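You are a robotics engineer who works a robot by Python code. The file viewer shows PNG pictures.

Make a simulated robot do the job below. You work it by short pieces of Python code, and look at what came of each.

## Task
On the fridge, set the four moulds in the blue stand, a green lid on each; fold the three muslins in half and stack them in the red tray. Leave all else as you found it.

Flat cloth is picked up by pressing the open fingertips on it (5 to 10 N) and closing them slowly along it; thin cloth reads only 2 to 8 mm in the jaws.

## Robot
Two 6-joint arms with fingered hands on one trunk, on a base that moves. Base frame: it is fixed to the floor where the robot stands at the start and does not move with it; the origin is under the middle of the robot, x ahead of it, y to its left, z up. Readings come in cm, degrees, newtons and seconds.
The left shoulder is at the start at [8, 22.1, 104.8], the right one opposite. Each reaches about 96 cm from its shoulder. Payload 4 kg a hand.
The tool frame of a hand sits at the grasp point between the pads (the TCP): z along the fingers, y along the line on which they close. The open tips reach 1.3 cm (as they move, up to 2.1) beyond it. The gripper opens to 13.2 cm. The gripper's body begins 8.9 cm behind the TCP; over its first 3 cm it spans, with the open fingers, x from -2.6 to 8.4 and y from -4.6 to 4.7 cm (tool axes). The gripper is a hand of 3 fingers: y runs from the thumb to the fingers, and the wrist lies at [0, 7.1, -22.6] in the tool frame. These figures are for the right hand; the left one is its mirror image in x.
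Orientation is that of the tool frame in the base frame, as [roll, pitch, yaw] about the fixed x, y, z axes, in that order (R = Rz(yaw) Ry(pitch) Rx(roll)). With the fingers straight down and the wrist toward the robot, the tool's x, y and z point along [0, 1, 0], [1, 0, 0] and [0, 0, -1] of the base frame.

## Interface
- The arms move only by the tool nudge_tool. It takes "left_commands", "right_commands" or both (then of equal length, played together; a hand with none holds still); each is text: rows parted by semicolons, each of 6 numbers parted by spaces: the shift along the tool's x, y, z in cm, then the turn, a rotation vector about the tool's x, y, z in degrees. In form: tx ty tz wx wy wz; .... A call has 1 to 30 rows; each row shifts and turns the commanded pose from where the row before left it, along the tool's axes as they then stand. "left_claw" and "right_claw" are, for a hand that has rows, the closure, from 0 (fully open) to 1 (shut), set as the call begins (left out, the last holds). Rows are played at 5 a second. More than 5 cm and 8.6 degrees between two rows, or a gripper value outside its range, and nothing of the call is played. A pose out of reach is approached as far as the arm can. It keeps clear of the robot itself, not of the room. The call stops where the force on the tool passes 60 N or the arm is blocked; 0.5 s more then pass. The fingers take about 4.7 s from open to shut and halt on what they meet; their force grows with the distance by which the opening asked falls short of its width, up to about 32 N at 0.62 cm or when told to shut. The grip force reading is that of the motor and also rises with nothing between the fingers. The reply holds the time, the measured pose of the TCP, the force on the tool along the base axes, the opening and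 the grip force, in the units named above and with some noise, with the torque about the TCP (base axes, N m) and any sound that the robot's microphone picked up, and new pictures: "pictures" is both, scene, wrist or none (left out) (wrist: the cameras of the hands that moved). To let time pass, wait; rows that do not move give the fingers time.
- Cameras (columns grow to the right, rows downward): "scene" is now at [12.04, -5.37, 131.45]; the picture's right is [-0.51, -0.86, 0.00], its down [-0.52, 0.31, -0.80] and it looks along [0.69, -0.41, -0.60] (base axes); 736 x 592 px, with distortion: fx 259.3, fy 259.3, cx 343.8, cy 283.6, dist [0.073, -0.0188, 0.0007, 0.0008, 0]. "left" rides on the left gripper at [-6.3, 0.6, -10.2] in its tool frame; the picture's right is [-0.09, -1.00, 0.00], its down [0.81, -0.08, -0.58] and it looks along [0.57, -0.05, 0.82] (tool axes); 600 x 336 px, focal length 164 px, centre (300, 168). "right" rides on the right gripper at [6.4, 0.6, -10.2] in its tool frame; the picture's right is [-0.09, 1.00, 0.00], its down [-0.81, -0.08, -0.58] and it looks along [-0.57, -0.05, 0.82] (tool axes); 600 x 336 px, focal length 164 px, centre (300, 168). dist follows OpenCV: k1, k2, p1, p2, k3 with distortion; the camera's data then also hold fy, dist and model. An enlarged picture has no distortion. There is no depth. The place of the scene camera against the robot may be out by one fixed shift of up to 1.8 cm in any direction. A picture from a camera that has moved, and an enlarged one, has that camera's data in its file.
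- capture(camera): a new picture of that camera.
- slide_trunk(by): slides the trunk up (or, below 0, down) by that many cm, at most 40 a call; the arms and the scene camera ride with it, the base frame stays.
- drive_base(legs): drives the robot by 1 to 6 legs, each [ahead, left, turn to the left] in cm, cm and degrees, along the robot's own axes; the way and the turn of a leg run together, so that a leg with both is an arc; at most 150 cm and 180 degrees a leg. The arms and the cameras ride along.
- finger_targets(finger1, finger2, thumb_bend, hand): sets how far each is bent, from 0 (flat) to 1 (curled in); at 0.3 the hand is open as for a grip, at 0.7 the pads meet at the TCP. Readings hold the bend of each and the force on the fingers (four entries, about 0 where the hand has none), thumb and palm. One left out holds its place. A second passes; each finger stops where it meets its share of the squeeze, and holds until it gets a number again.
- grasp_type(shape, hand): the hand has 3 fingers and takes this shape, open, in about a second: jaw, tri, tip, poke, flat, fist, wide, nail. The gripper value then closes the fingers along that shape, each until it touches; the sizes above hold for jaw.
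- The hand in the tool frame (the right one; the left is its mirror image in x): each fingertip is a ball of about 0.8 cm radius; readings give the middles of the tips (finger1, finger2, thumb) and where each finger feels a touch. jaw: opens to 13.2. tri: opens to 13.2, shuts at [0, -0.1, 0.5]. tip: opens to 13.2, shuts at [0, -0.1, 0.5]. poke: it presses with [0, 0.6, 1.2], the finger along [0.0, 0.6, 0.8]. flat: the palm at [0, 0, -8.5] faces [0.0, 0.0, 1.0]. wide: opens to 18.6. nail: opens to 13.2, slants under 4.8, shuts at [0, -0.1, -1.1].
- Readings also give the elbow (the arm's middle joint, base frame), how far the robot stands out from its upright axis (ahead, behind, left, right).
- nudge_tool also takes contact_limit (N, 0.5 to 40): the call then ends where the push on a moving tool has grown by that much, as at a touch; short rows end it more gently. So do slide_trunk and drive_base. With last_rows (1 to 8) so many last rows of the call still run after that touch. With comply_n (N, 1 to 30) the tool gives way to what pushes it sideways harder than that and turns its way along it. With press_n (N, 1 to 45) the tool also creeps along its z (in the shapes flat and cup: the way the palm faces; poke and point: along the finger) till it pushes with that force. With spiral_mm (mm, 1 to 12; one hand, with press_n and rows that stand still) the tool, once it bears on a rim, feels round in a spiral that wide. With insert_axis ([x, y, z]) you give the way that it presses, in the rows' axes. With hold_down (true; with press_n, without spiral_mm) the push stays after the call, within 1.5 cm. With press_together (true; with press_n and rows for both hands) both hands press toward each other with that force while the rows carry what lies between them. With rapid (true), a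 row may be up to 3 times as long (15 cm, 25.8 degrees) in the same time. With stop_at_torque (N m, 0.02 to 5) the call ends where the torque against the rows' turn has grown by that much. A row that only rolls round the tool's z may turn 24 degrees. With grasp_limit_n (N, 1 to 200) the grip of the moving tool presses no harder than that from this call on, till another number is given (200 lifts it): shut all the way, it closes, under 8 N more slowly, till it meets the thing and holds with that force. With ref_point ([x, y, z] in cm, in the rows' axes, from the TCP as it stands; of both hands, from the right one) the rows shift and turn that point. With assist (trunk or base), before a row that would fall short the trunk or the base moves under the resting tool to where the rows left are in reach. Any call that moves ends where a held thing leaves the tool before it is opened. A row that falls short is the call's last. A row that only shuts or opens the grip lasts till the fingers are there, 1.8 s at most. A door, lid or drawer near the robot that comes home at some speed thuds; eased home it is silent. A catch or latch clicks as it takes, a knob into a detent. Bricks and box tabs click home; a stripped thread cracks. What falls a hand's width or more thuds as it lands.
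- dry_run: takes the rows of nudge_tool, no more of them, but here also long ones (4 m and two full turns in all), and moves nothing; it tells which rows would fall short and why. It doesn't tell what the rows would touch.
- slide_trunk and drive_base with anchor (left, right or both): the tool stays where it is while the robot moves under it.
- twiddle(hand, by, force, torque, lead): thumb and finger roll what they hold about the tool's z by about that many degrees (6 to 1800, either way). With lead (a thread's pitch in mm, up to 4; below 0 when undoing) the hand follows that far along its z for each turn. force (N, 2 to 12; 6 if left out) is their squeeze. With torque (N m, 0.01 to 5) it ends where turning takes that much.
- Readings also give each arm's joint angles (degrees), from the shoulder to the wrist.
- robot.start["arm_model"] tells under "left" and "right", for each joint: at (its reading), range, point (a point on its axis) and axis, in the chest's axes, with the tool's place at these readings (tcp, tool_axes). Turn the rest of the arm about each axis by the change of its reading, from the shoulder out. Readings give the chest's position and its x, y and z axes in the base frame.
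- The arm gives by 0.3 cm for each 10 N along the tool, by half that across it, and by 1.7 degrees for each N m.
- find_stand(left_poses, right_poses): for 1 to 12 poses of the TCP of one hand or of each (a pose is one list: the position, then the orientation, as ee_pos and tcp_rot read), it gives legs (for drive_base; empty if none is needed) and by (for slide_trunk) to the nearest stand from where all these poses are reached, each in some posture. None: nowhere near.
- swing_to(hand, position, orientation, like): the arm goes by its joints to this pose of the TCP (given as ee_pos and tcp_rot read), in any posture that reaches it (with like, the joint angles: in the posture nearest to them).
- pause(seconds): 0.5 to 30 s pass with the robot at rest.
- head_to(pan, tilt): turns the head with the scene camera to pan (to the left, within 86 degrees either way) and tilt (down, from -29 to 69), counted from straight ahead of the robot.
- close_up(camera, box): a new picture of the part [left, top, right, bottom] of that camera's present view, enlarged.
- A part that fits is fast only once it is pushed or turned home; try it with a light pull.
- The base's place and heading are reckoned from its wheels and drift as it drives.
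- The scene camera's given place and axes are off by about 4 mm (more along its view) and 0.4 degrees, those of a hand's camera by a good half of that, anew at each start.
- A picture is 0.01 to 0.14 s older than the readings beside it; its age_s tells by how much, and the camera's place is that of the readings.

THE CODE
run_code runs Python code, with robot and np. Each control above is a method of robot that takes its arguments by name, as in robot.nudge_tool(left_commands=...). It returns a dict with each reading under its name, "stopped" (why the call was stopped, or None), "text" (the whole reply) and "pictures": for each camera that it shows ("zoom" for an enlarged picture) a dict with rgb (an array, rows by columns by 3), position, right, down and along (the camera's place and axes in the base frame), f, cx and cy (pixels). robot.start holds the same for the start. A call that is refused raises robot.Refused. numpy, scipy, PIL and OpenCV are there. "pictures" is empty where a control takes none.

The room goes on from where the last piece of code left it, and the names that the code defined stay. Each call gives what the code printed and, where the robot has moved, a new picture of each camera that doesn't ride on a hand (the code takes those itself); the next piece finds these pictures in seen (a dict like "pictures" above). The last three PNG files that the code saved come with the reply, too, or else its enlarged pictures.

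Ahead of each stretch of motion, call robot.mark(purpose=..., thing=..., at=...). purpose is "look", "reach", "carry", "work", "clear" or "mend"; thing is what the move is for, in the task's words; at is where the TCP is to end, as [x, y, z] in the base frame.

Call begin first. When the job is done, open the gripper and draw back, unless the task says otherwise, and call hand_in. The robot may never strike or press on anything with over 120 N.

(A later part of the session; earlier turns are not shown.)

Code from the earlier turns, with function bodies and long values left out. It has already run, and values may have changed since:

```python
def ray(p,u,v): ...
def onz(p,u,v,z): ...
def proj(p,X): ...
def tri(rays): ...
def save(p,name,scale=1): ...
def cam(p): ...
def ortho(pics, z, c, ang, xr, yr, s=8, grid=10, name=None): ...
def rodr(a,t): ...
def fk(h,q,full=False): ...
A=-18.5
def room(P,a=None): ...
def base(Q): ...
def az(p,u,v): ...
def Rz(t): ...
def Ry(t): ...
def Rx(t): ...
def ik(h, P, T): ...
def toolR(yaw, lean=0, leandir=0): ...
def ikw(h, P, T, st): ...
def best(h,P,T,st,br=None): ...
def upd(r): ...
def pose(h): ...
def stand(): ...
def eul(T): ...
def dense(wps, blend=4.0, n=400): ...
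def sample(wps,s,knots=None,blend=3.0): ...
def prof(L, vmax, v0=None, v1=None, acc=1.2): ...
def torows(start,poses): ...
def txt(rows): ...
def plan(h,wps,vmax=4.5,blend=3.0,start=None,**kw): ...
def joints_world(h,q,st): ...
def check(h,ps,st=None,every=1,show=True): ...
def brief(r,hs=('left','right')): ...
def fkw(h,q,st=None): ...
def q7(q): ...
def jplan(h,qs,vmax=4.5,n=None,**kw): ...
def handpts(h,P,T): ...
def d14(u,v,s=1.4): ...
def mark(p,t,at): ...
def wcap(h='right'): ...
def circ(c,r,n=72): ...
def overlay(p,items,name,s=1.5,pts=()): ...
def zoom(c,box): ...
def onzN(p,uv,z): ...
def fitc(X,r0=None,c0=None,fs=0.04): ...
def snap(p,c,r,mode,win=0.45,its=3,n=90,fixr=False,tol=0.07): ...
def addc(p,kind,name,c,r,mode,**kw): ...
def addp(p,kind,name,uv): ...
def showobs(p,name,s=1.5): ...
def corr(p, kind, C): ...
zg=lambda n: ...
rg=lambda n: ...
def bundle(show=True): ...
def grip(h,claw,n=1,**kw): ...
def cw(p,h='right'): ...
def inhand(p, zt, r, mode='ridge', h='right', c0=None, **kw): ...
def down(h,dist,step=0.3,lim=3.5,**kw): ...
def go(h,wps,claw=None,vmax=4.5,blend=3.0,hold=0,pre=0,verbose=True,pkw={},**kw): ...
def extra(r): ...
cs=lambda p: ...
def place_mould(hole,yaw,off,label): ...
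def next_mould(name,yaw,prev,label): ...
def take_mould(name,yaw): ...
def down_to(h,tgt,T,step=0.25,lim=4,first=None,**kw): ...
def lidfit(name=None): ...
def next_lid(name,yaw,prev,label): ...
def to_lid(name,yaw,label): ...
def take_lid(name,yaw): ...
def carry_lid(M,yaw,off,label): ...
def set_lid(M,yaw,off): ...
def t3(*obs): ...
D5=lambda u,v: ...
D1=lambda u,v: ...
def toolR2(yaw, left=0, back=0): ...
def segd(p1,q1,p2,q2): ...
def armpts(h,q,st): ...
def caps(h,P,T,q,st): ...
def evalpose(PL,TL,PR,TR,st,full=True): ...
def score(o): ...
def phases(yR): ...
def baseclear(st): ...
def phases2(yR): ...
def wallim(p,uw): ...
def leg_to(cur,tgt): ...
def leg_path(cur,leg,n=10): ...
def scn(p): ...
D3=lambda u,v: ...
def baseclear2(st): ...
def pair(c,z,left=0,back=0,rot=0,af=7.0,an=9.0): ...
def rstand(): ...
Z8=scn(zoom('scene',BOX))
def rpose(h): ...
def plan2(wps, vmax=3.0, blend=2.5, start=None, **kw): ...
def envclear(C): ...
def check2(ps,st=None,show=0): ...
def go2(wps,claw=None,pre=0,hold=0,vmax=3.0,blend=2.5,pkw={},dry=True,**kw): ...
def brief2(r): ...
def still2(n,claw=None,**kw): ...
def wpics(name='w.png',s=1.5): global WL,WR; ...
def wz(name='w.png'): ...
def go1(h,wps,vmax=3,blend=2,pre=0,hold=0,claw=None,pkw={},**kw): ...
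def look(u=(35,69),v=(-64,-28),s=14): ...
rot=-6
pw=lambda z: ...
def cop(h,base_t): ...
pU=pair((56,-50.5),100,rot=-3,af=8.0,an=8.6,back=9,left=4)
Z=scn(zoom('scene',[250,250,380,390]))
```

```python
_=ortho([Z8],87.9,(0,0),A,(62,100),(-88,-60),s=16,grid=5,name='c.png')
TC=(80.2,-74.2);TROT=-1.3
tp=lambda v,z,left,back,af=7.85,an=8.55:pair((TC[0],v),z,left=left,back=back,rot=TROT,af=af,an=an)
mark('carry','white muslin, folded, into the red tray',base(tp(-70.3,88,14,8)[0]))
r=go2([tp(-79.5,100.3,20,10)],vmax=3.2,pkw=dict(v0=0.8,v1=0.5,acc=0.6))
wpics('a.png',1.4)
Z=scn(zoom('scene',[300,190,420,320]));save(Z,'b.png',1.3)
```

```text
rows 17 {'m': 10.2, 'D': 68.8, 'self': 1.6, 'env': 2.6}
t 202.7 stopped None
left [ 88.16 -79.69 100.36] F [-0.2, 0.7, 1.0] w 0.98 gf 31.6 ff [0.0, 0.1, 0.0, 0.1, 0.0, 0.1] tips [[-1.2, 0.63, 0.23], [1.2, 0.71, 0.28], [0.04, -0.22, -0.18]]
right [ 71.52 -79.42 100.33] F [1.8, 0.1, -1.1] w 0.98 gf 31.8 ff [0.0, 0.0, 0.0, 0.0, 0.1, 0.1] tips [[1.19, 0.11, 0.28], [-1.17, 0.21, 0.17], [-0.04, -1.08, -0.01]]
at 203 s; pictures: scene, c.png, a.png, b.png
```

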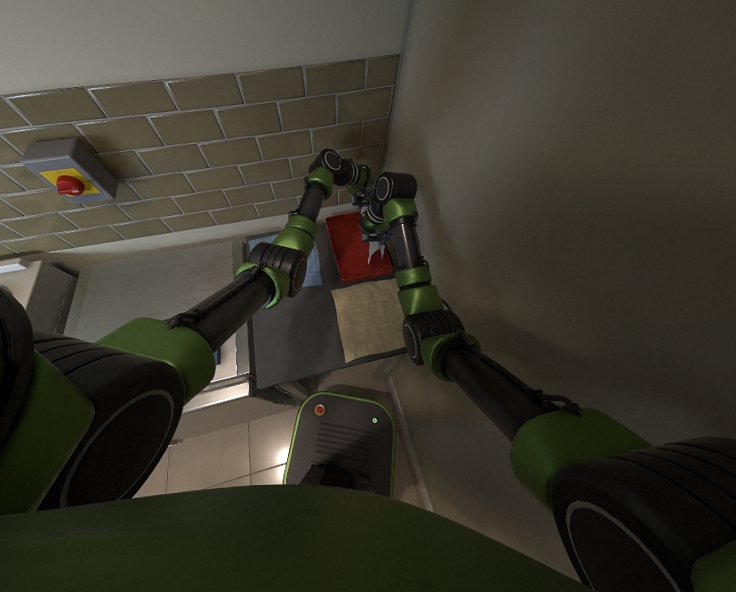

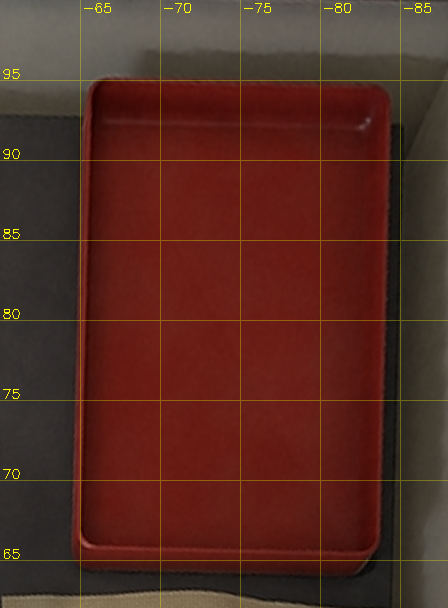

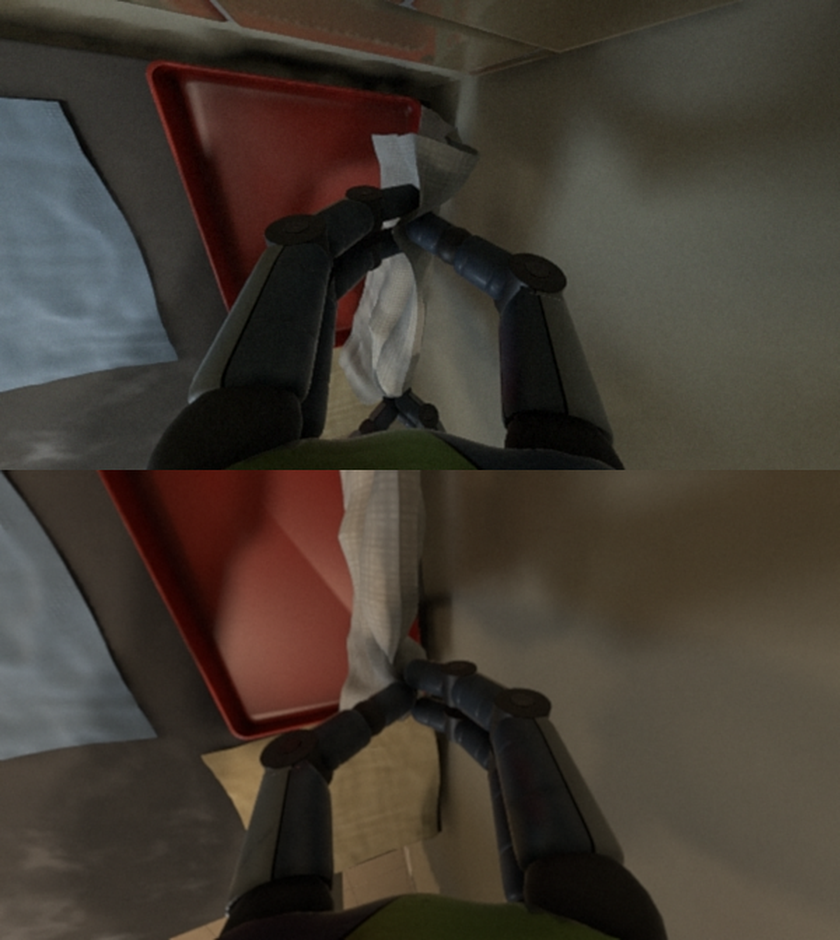

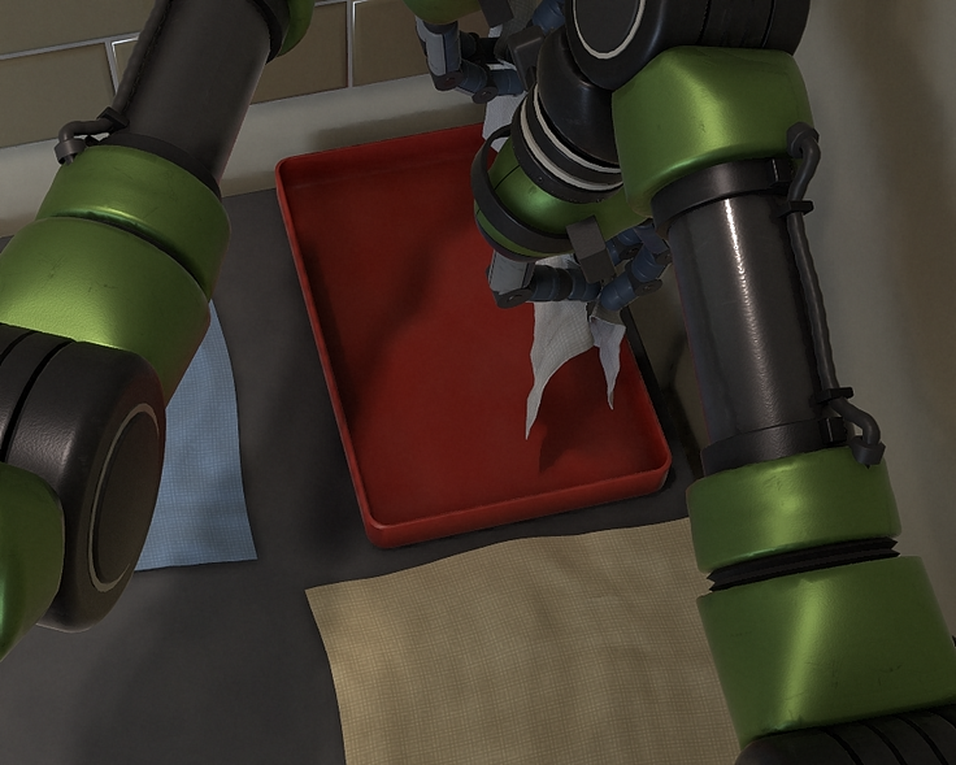

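```python
D3=lambda u,v:d14(u,v,1.3)
for z in (88.5,90,91.5):
    print(z,'near L',room(onz(Z,*D3(527,440),z)),'near R',room(onz(Z,*D3(612,408),z)),'far L',room(onz(WL,*d14(372,134,1.4),z)),'far R',room(onz(WL,*d14(421,107,1.4),z)))
a=zoom('left',[230,50,380,180]);b=zoom('left',[210,170,360,310]);save(np.vstack([a['rgb'],b['rgb']]),'a.png',1.4)
```

```text
88.5 near L [ 69.14 -75.43  88.5 ] near R [ 70.01 -81.15  88.5 ] far L [ 91.71 -79.46  88.5 ] far R [ 94.17 -83.91  88.5 ]
90 near L [ 68.28 -75.03  90.  ] near R [ 69.14 -80.64  90.  ] far L [ 91.78 -79.19  90.  ] far R [ 94.07 -83.33  90.  ]
91.5 near L [ 67.42 -74.63  91.5 ] near R [ 68.26 -80.13  91.5 ] far L [ 91.85 -78.91  91.5 ] far R [ 93.97 -82.75  91.5 ]
at 203 s; pictures: a.png
```

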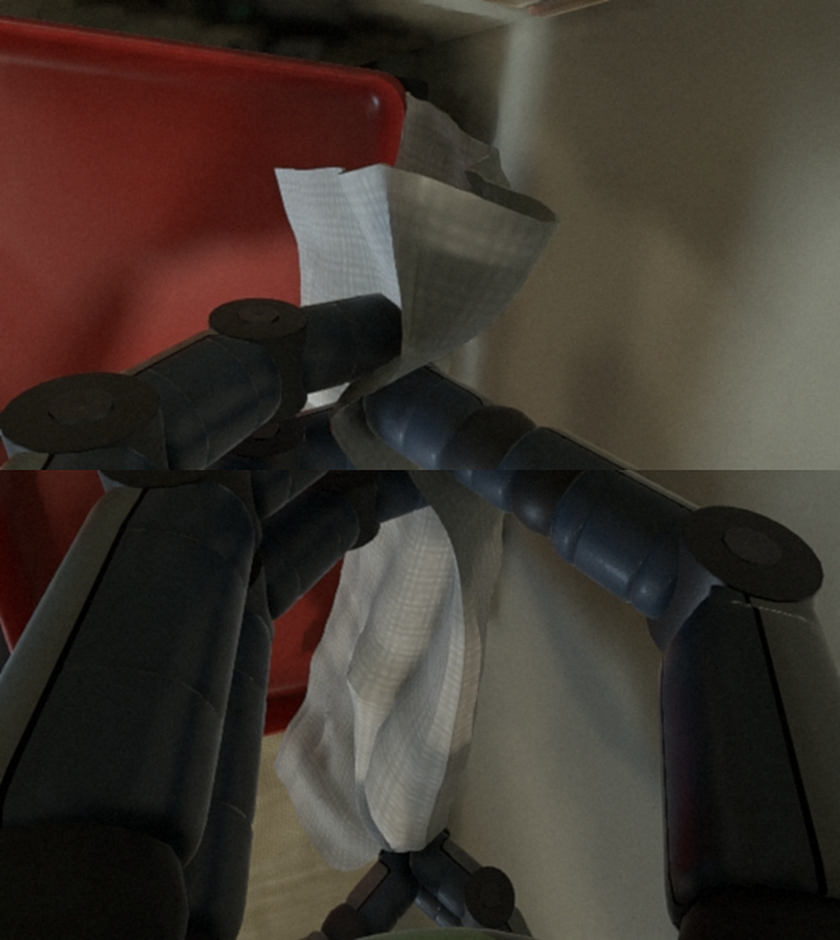

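```python
print(t3((Z,D3(527,440)),(b,d14(275,767-470,1.4))))
way=[tp(-78.3,99,22,10,7.2,9.2),tp(-78.3,97.6,24,10,7.2,9.2),tp(-82.0,97.3,30,10,7.2,9.2)]
a_,b_,ps=plan2(way,vmax=1.2,blend=0.8);check2(ps,show=2)
```

```text
(array([ 67.47, -74.6 ,  91.42]), np.float64(0.05))
0 [ 87.8 -79.   99.6] [ 71.2 -78.7  99.6] m 14 D 68.2 self 2.8 env 2.9
2 [ 87.4 -78.6  97.9] [ 71.  -78.2  97.9] m 16 D 68.4 self 2.6 env 3.3
4 [ 87.4 -80.4  97.4] [ 71.  -80.   97.4] m 17 D 69.3 self 2.6 env 3.2
6 [ 87.4 -82.2  97.3] [ 71.  -81.8  97.3] m 17 D 70.2 self 2.6 env 1.8
rows 7 {'m': 13.5, 'D': 70.2, 'self': 2.6, 'env': 1.8}
at 203 s; pictures: none, as the robot has not moved
```

```python
tp=lambda v,z,left,back,af=7.5,an=8.9:pair((TC[0],v),z,left=left,back=back,rot=TROT,af=af,an=an)
r=go2([tp(-78.6,98.5,22,10),tp(-78.6,96.5,24,10),tp(-81.8,96.0,29,10)],vmax=1.2,blend=0.8,pkw=dict(v0=0.7,v1=0.5))
wpics('a.png',1.4)
Z=scn(zoom('scene',[310,195,410,300]));save(Z,'b.png',1.3)
```

```text
rows 8 {'m': 13.3, 'D': 70.9, 'self': 2.6, 'env': 1.9}
t 205.9 stopped None
left [ 87.75 -81.92  96.09] F [1.4, -0.2, 0.6] w 0.94 gf 32.2 ff [0.0, 0.0, 0.1, 0.1, 0.2, 0.1] tips [[-1.2, 0.63, 0.23], [1.2, 0.71, 0.28], [0.05, -0.2, -0.29]]
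right [ 71.31 -81.57  95.96] F [1.2, 0.6, -1.6] w 0.74 gf 32.5 ff [0.0, 0.1, 0.0, 0.1, 0.0, 0.1] tips [[1.16, -0.38, 0.1], [-1.22, 0.15, 0.33], [-0.02, -1.0, -0.01]]
at 206 s; pictures: scene, a.png, b.png
```

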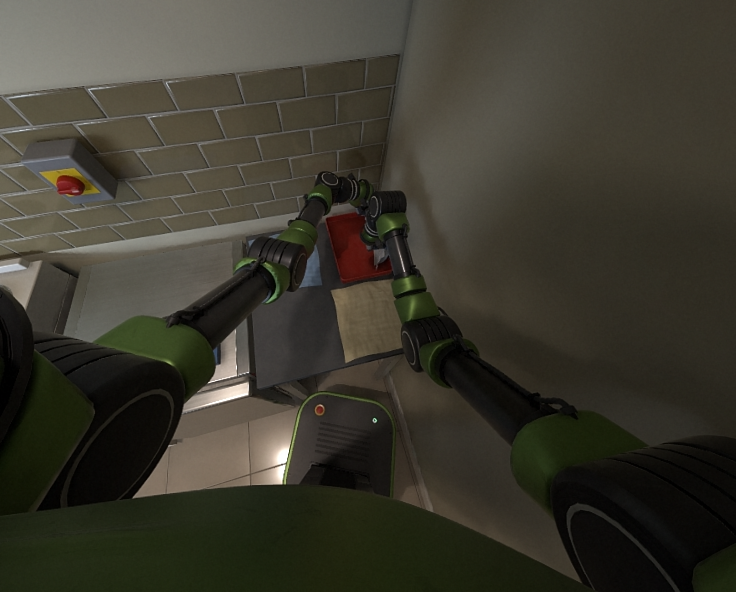

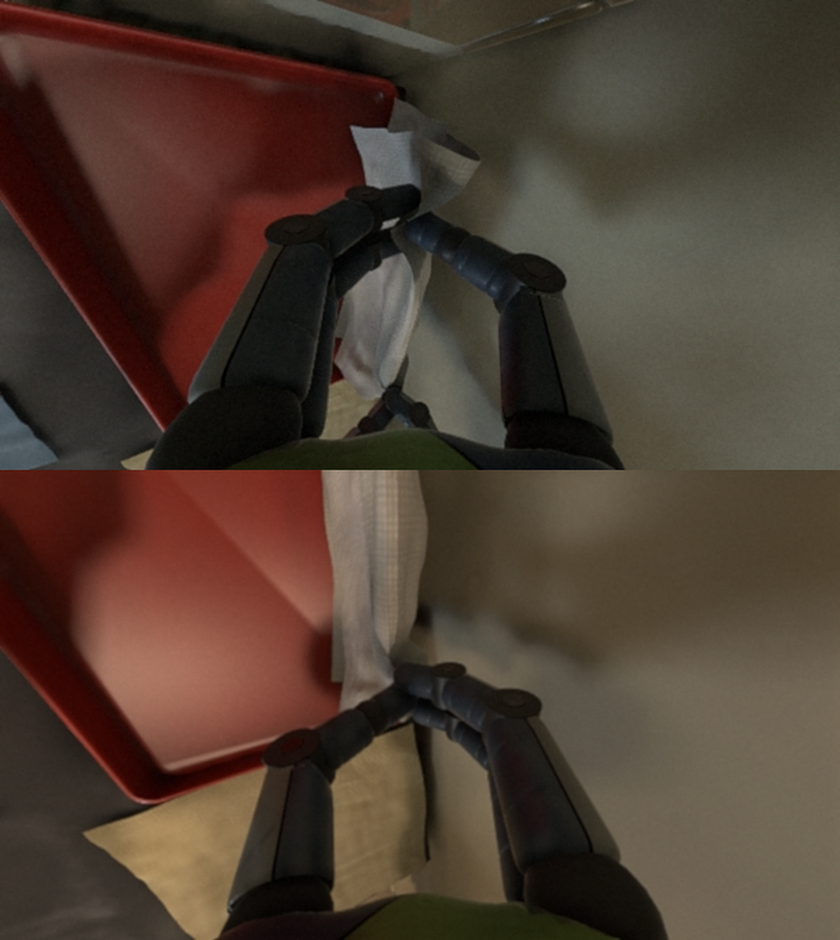

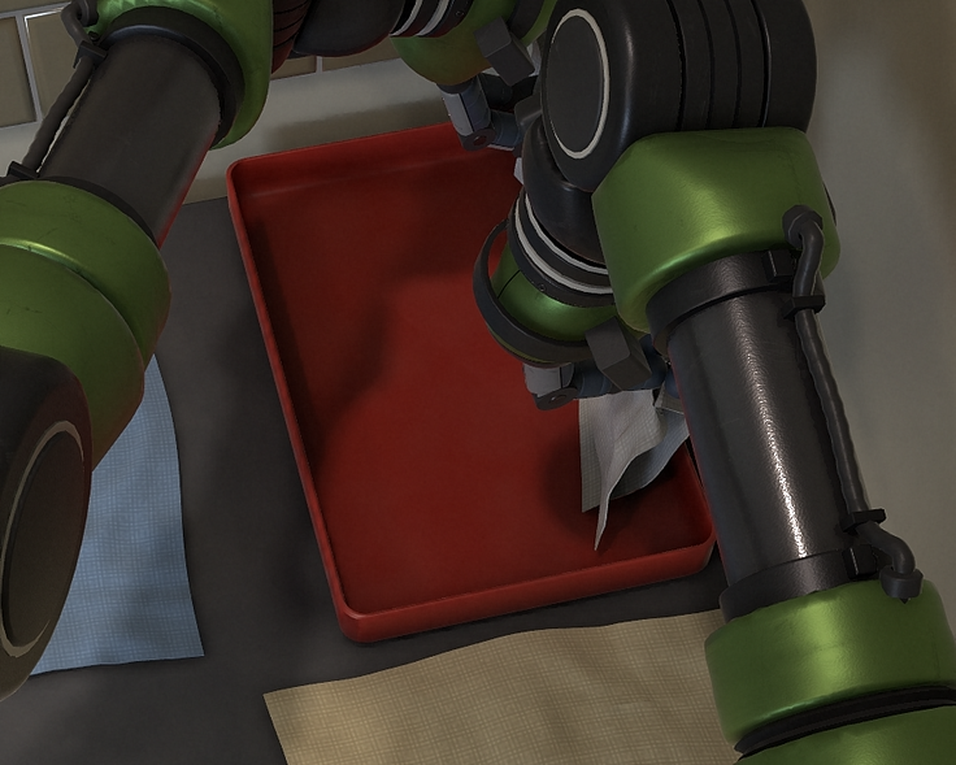

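```python
a=zoom('left',[220,50,370,180]);b=zoom('left',[210,180,340,310]);c=zoom('right',[200,60,360,200]);save(np.vstack([a['rgb'],b['rgb'],c['rgb']]),'a.png',1.2)
print('near R',t3((Z,D3(583,513)),(cw(WR),d14(332,212,1.4)),(WL,d14(336,338,1.4))))
print('near L',t3((Z,D3(596,550)),(WL,d14(335,362,1.4))))
for z in (85.5,87,88.5): print(z,'far L',room(onz(WL,*d14(350,126,1.4),z)),'far R',room(onz(WL,*d14(396,99,1.4),z)))
```

```text
near R (array([ 69.96, -78.33,  85.72]), np.float64(0.06))
near L (array([ 67.2 , -77.92,  86.62]), np.float64(0.07))
85.5 far L [ 91.77 -81.26  85.5 ] far R [ 94.01 -85.12  85.5 ]
87 far L [ 91.81 -80.87  87.  ] far R [ 93.89 -84.45  87.  ]
88.5 far L [ 91.85 -80.48  88.5 ] far R [ 93.76 -83.77  88.5 ]
at 206 s; pictures: a.png
```

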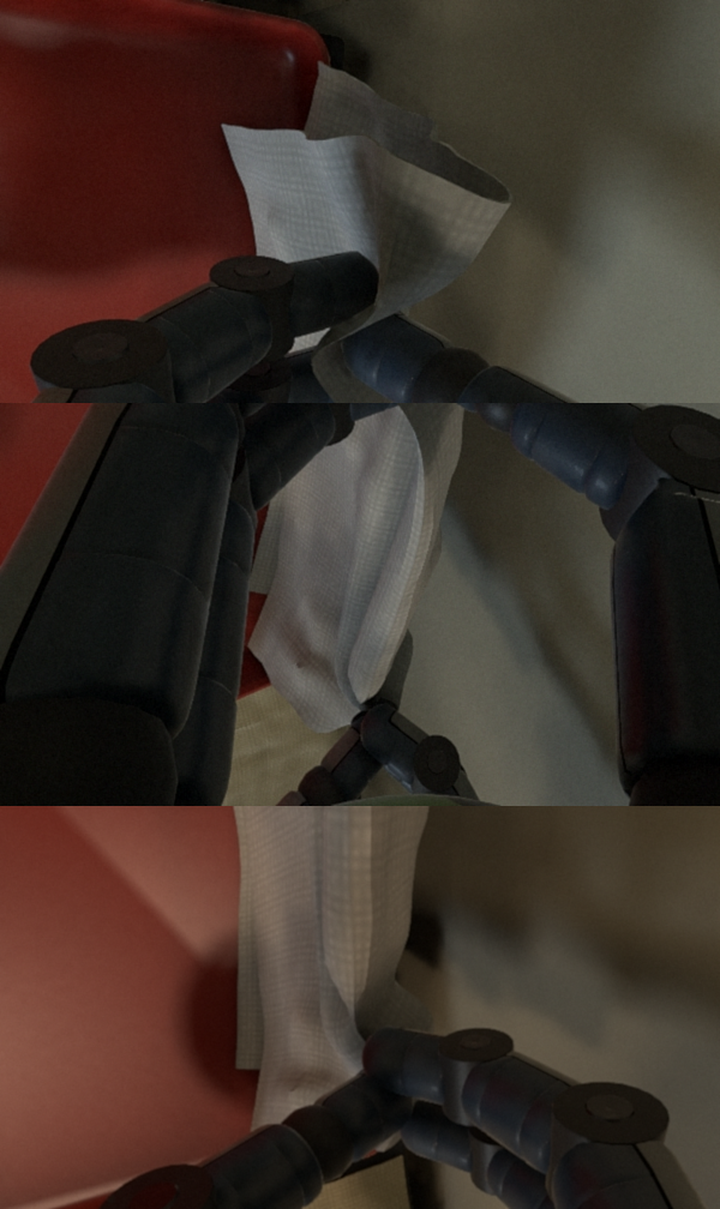

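```python
mark('mend','white muslin: free the lower edge',base(tp(-81.8,99,29,10)[0]))
r=go2([tp(-81.8,99.0,29,10)],vmax=1.2,hold=2)
Z=scn(zoom('scene',[310,195,410,300]));save(Z,'b.png',1.3)
a=zoom('left',[220,50,370,180]);b=zoom('left',[210,180,340,310]);c=zoom('right',[200,60,360,200]);save(np.vstack([a['rgb'],b['rgb'],c['rgb']]),'a.png',1.2)
```

```text
rows 3 {'m': 14.7, 'D': 70.4, 'self': 2.6, 'env': 1.9}
t 207.1 stopped None
left [ 87.64 -81.98  98.99] F [2.6, -0.6, 0.3] w 0.94 gf 31.8 ff [0.0, 0.0, 0.0, 0.0, 0.0, 0.0] tips [[-1.2, 0.63, 0.23], [1.2, 0.71, 0.28], [0.05, -0.2, -0.29]]
right [ 71.27 -81.61  99.01] F [0.4, 0.4, -2.0] w 0.69 gf 31.8 ff [0.0, 0.0, 0.0, 0.1, 0.0, 0.0] tips [[1.22, -0.51, -0.04], [-1.22, 0.15, 0.33], [-0.02, -1.0, -0.01]]
EXTRA {'right_mean force': [0.22, 0.54, -2.02]}
at 208 s; pictures: scene, b.png, a.png
```

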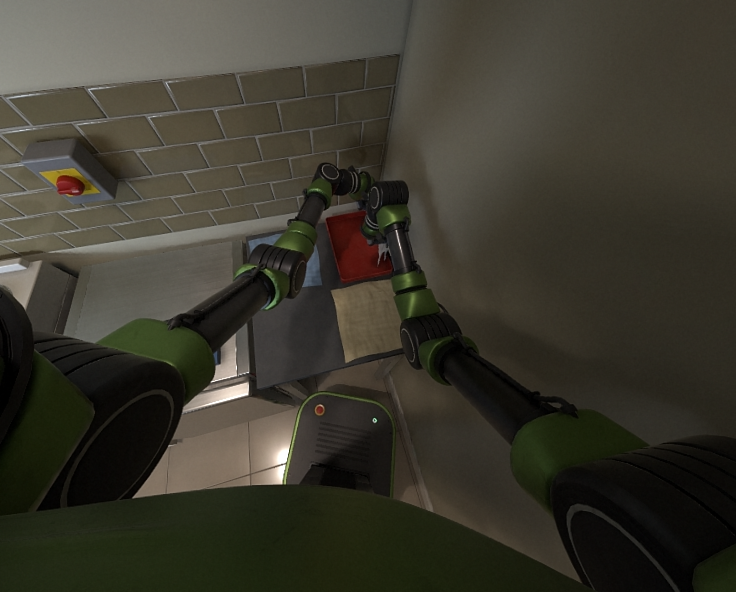

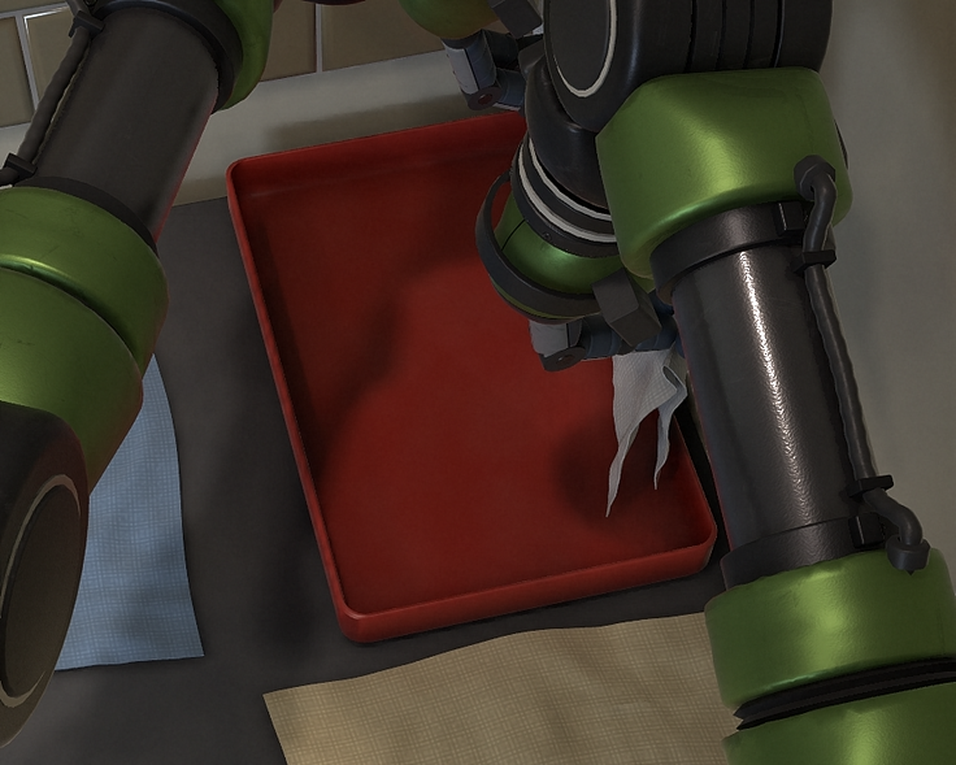

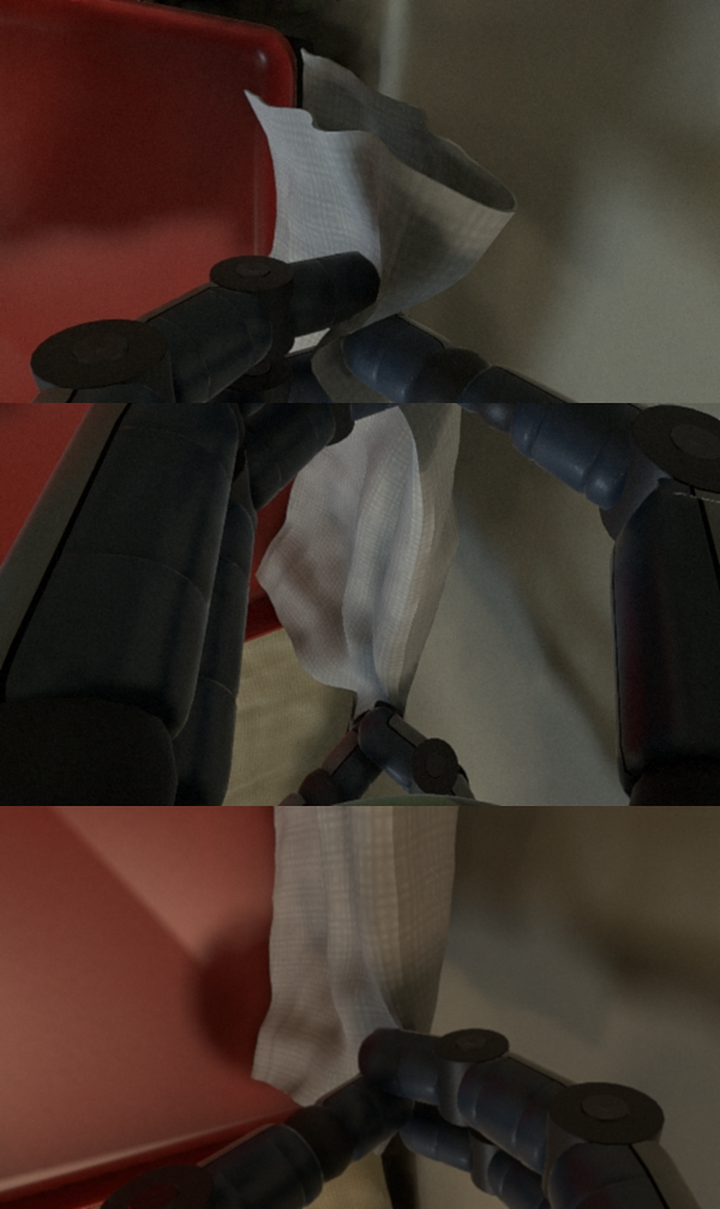

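```python
mark('carry','white muslin, folded, into the red tray',base(tp(-70,89,16,8)[0]))
r=go2([tp(-81.0,96,28,10),tp(-79.8,94.5,27,10),tp(-76.5,92.4,24,10),tp(-73,90.2,20,9),tp(-70.0,89.0,16,9)],vmax=1.0,blend=1.0,pkw=dict(v0=0.7,v1=0.5))
wpics('a.png',1.4)
Z=scn(zoom('scene',[310,195,410,300]));save(Z,'b.png',1.3)
```

```text
rows 18 {'m': 15.6, 'D': 70.7, 'self': 2.6, 'env': 2.0}
t 212.1 stopped None
left [ 87.73 -70.11  89.08] F [1.5, -0.6, 1.1] w 0.94 gf 31.8 ff [0.1, 0.0, 0.1, 0.1, 0.0, 0.1] tips [[-1.2, 0.63, 0.23], [1.2, 0.71, 0.28], [-0.09, -0.29, -0.2]]
right [ 71.33 -69.74  88.95] F [0.2, 0.5, -0.6] w 0.69 gf 32.1 ff [0.0, 0.0, 0.0, 0.1, 0.0, 0.0] tips [[1.22, -0.51, -0.04], [-1.22, 0.15, 0.33], [-0.02, -1.0, -0.01]]
at 212 s; pictures: scene, a.png, b.png
```

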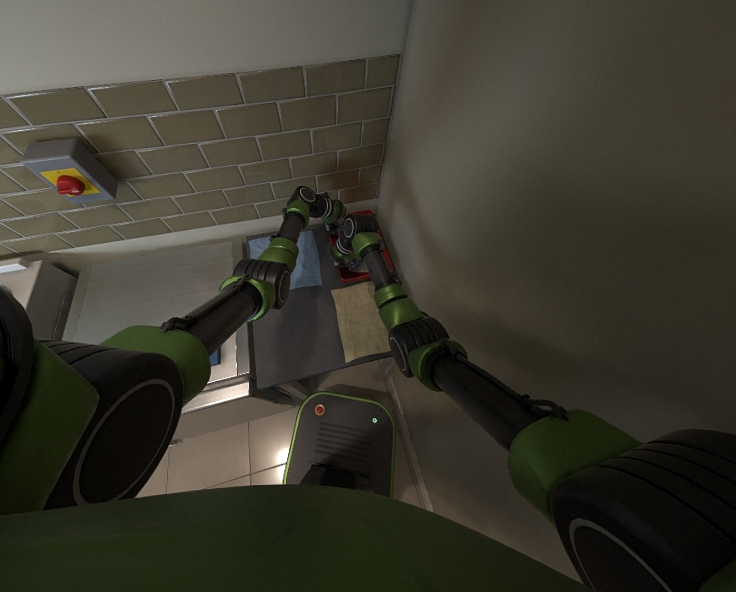

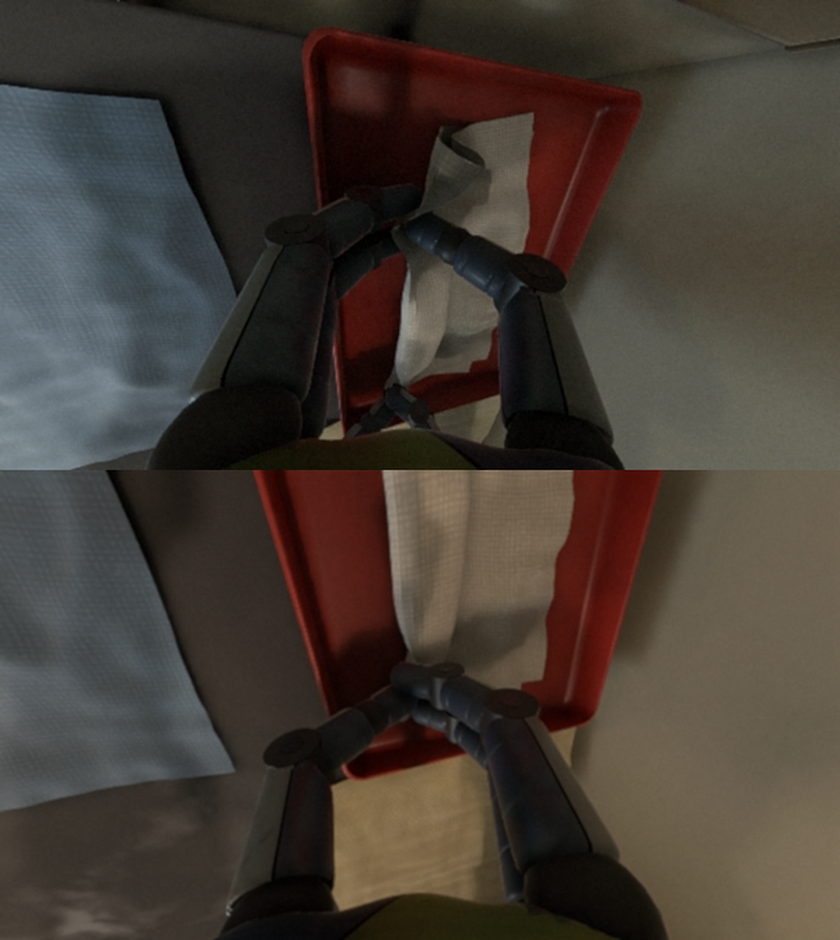

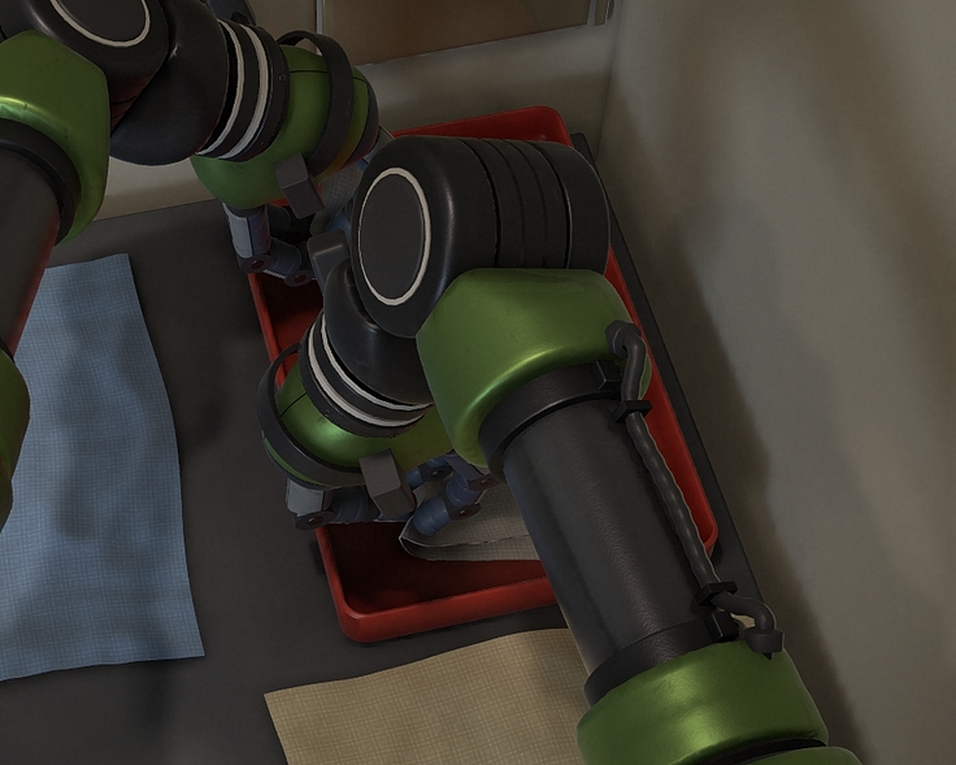

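```python
ims=[ortho([p],85.7,(0,0),A,(62,98),(-88,-60),s=14,grid=5) for p in (WL,cw(WR))];save(np.hstack(ims),'c.png')
mark('clear','white muslin',base(tp(-70,95,16,8)[0]))
r=still2(3,claw=0.74)
wpics('a.png',1.4)
a=zoom('left',[250,60,410,200]);b=zoom('left',[240,170,390,310]);c=zoom('right',[230,40,420,200]);save(np.vstack([a['rgb'],b['rgb'],c['rgb']]),'b.png',1.2)
```

```text
t 213.4 stopped None
left [ 87.79 -70.1   89.06] F [1.1, -1.0, 1.3] w 3.54 gf 0.0 ff [0.0, 0.4, 0.0, 0.1, 0.0, 0.0] tips [[-1.19, 2.45, 0.49], [1.27, 2.55, 0.53], [-0.01, -2.55, 0.43]]
right [ 71.32 -69.75  88.97] F [-0.3, 0.3, -0.8] w 3.41 gf 0.1 ff [0.0, 0.1, 0.0, 0.1, 0.0, 0.0] tips [[1.25, 2.4, 0.52], [-1.19, 2.43, 0.57], [0.0, -2.64, 0.38]]
EXTRA {'left_touch': [None, [1.31, 4.61, -0.4], None], 'right_mean force': [0.04, 0.43, -0.65]}
at 213 s; pictures: scene, c.png, a.png, b.png
```

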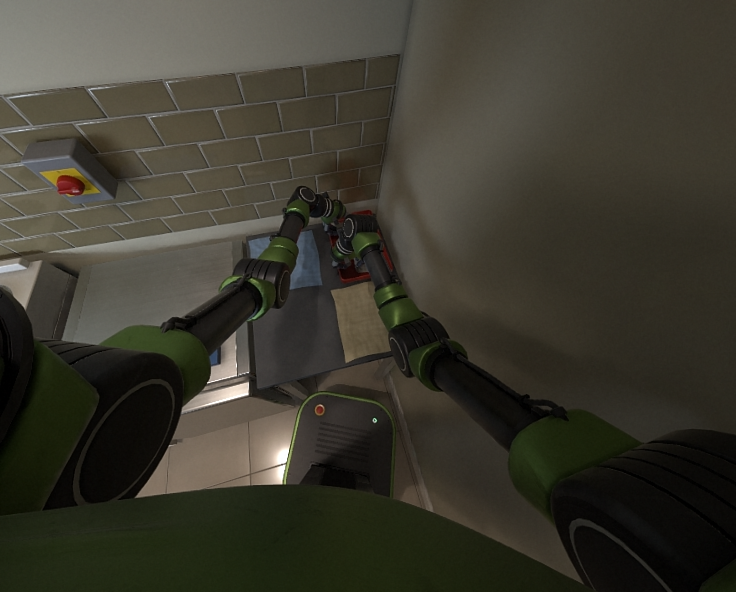

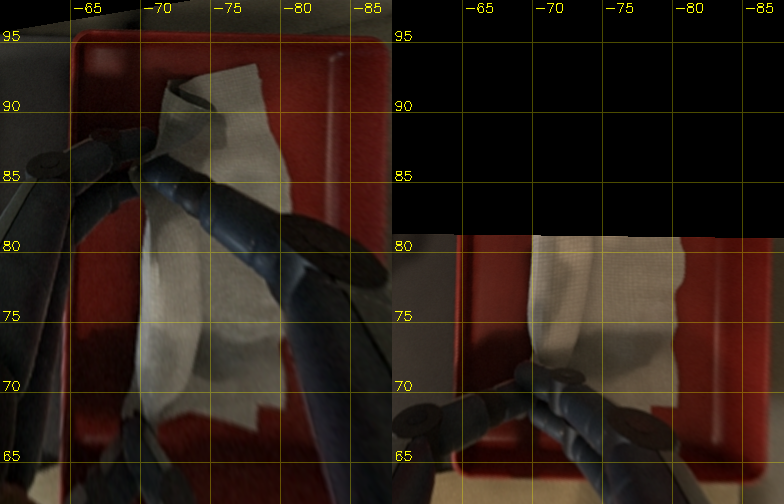

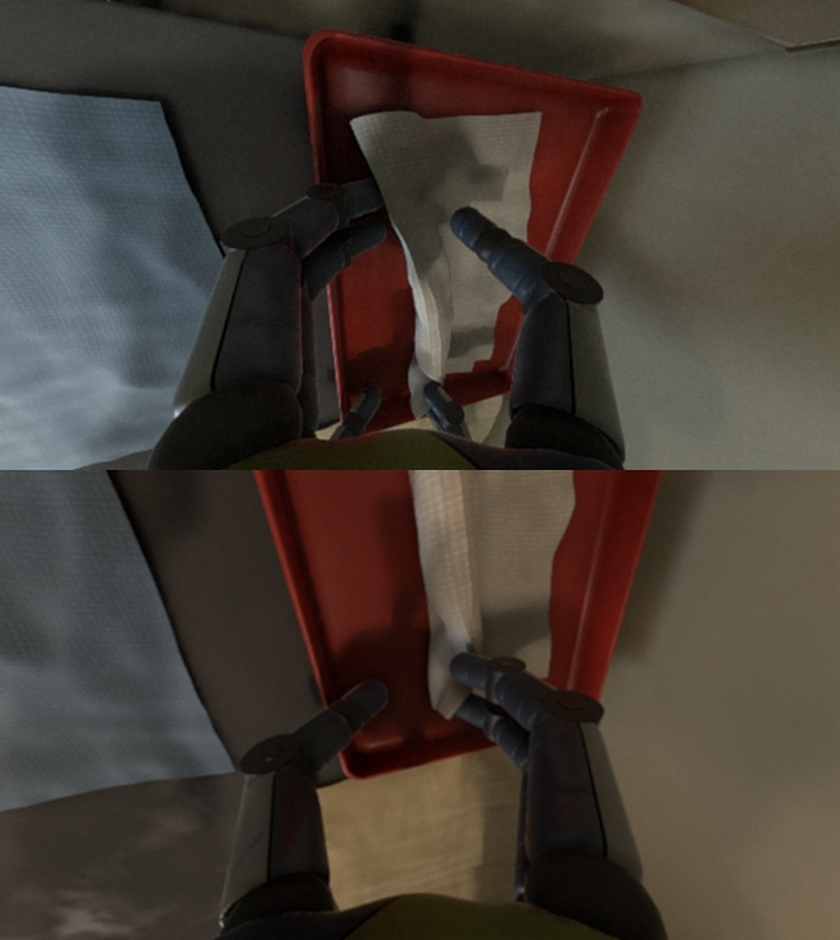

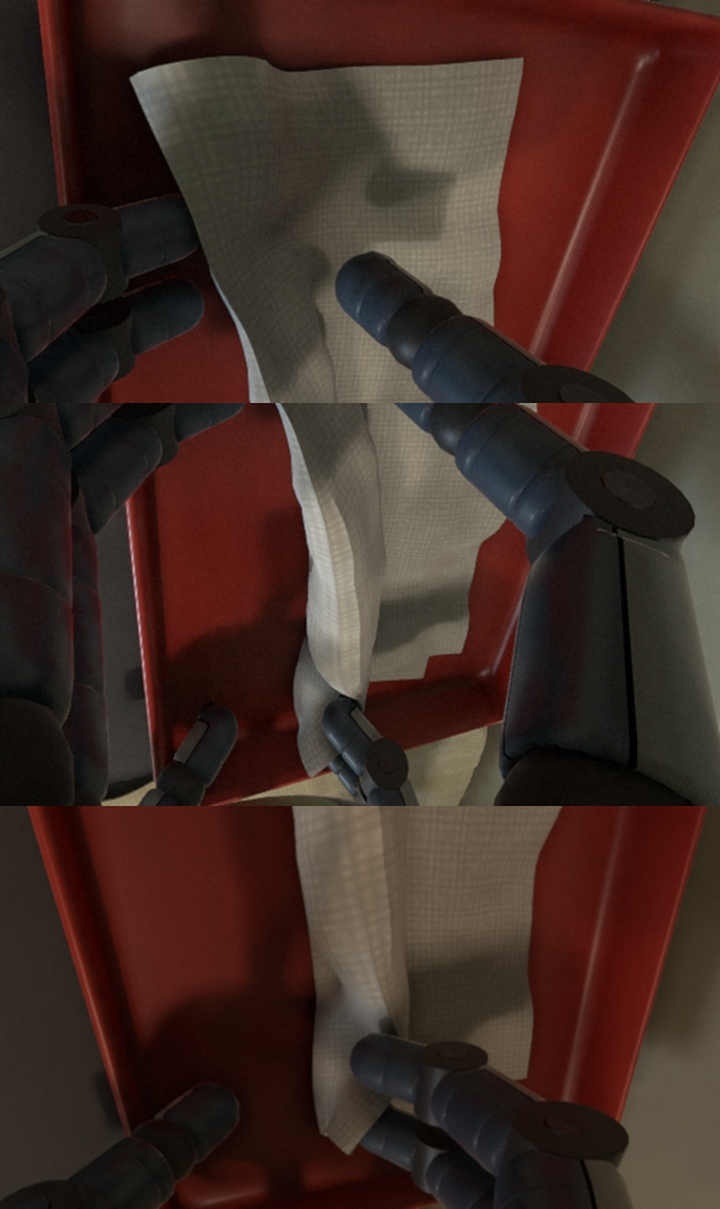

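```python
def tp2(vL,zL,lL,vR,zR,lR,back=9):
    a=tp(vL,zL,lL,back);b=tp(vR,zR,lR,back);return a[0],a[1],b[2],b[3]
r=go2([tp2(-70.1,90.3,14,-69.8,89.5,9),tp2(-66.6,90.7,12,-66.6,89.9,4)],vmax=1.0,blend=0.5,pkw=dict(v0=0.7,v1=0.6))
def look3():
    global WL,WR
    wpics('a.png',1.3)
    a=zoom('left',[250,60,450,200]);b=zoom('left',[240,170,420,310]);c=zoom('right',[230,40,450,200]);save(np.vstack([a['rgb'],b['rgb'],c['rgb']]),'b.png',1.2)
look3()
```

```text
rows 9 {'m': 30.5, 'D': 69.8, 'self': 2.8, 'env': 2.8}
t 216.4 stopped None
left [ 87.7  -66.83  90.7 ] F [1.6, -0.6, 0.7] w 3.54 gf 0.0 ff [0.1, 0.0, 0.0, 0.0, 0.0, 0.0] tips [[-1.19, 2.45, 0.49], [1.27, 2.55, 0.53], [-0.01, -2.55, 0.43]]
right [ 71.33 -66.4   89.91] F [-0.5, 0.2, 0.1] w 3.42 gf 0.1 ff [0.0, 0.1, 0.0, 0.0, 0.0, 0.0] tips [[1.2, 2.46, 0.47], [-1.19, 2.43, 0.57], [0.0, -2.64, 0.38]]
at 216 s; pictures: scene, a.png, b.png
```

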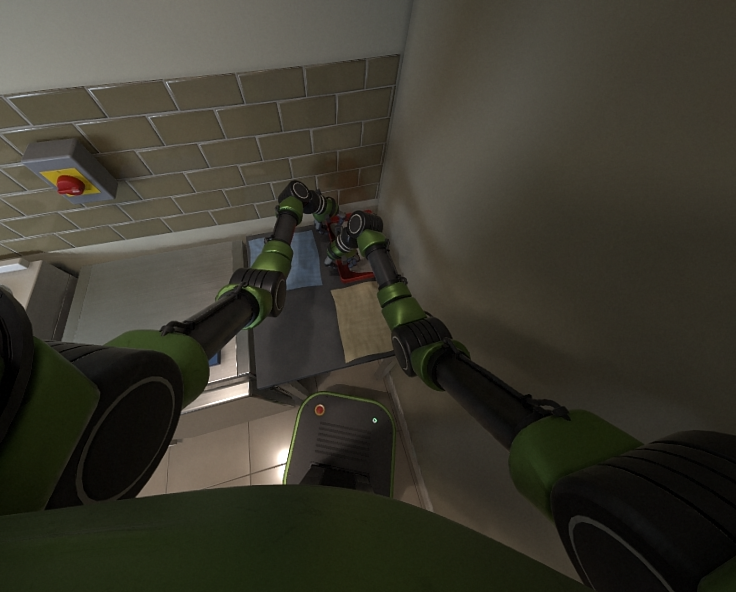

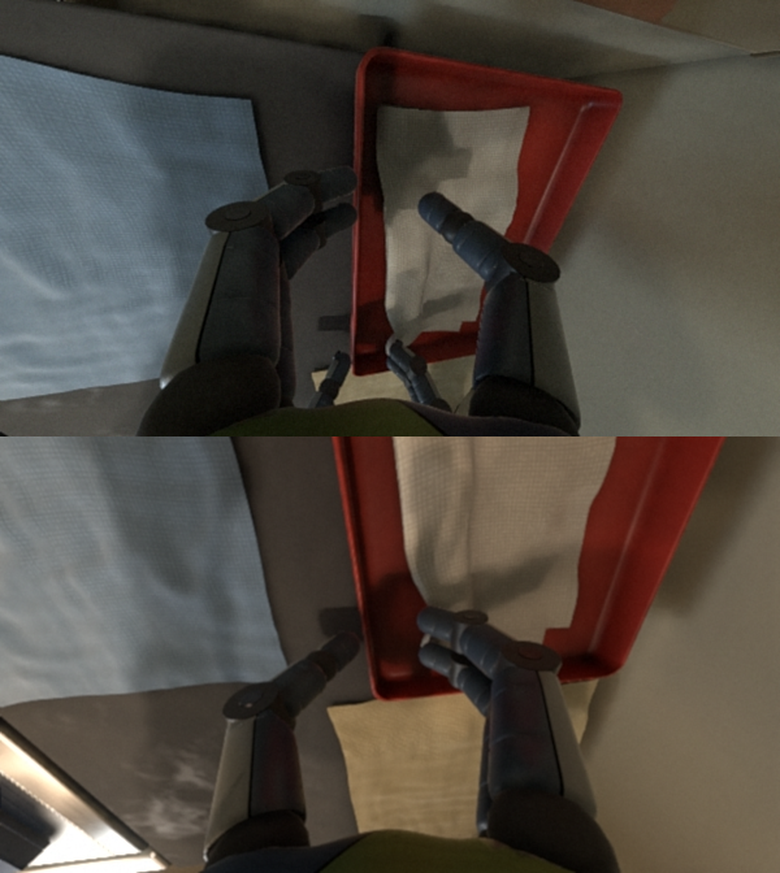

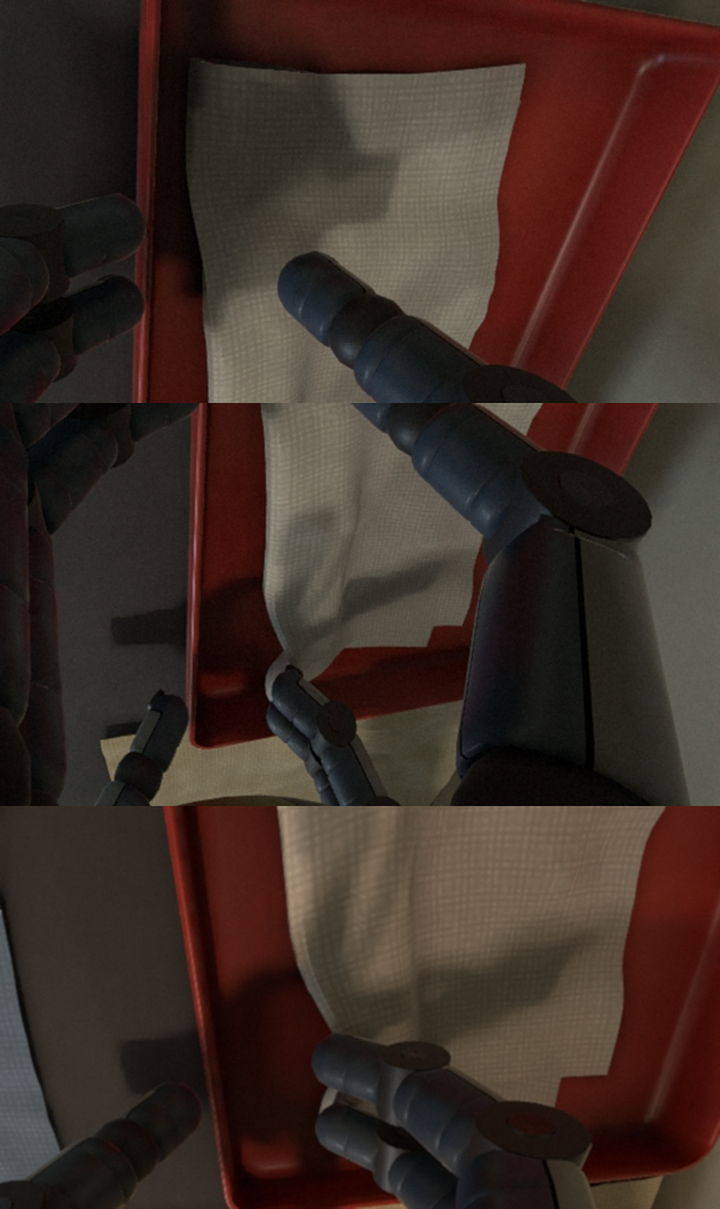

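```python
r=go2([tp2(-65.5,91.5,12,-64.6,90.3,2),tp2(-64.5,96,10,-63.8,95.5,2)],vmax=1.3,blend=0.8,pkw=dict(v0=0.7,v1=0.8))
def trayview(name='c.png'):
    global ZT
    ZT=scn(zoom('scene',[310,195,410,300]))
    ims=[ortho([p],85.8,(0,0),A,(62,98),(-88,-60),s=14,grid=5) for p in (WL,cw(WR),ZT)];save(np.hstack(ims),name)
look3();trayview()
```

```text
rows 7 {'m': 25.8, 'D': 67.8, 'self': 3.0, 'env': 2.8}
t 218.5 stopped None
left [ 87.73 -64.7   95.98] F [1.8, -0.1, 0.3] w 3.54 gf 0.0 ff [0.1, 0.1, 0.0, 0.0, 0.0, 0.0] tips [[-1.19, 2.45, 0.49], [1.27, 2.55, 0.53], [-0.01, -2.55, 0.43]]
right [ 71.3  -63.58  95.5 ] F [0.2, 0.1, 0.2] w 3.42 gf 0.0 ff [0.1, 0.0, 0.0, 0.0, 0.0, 0.0] tips [[1.2, 2.46, 0.47], [-1.19, 2.43, 0.57], [0.0, -2.64, 0.38]]
at 218 s; pictures: scene, a.png, b.png, c.png
```

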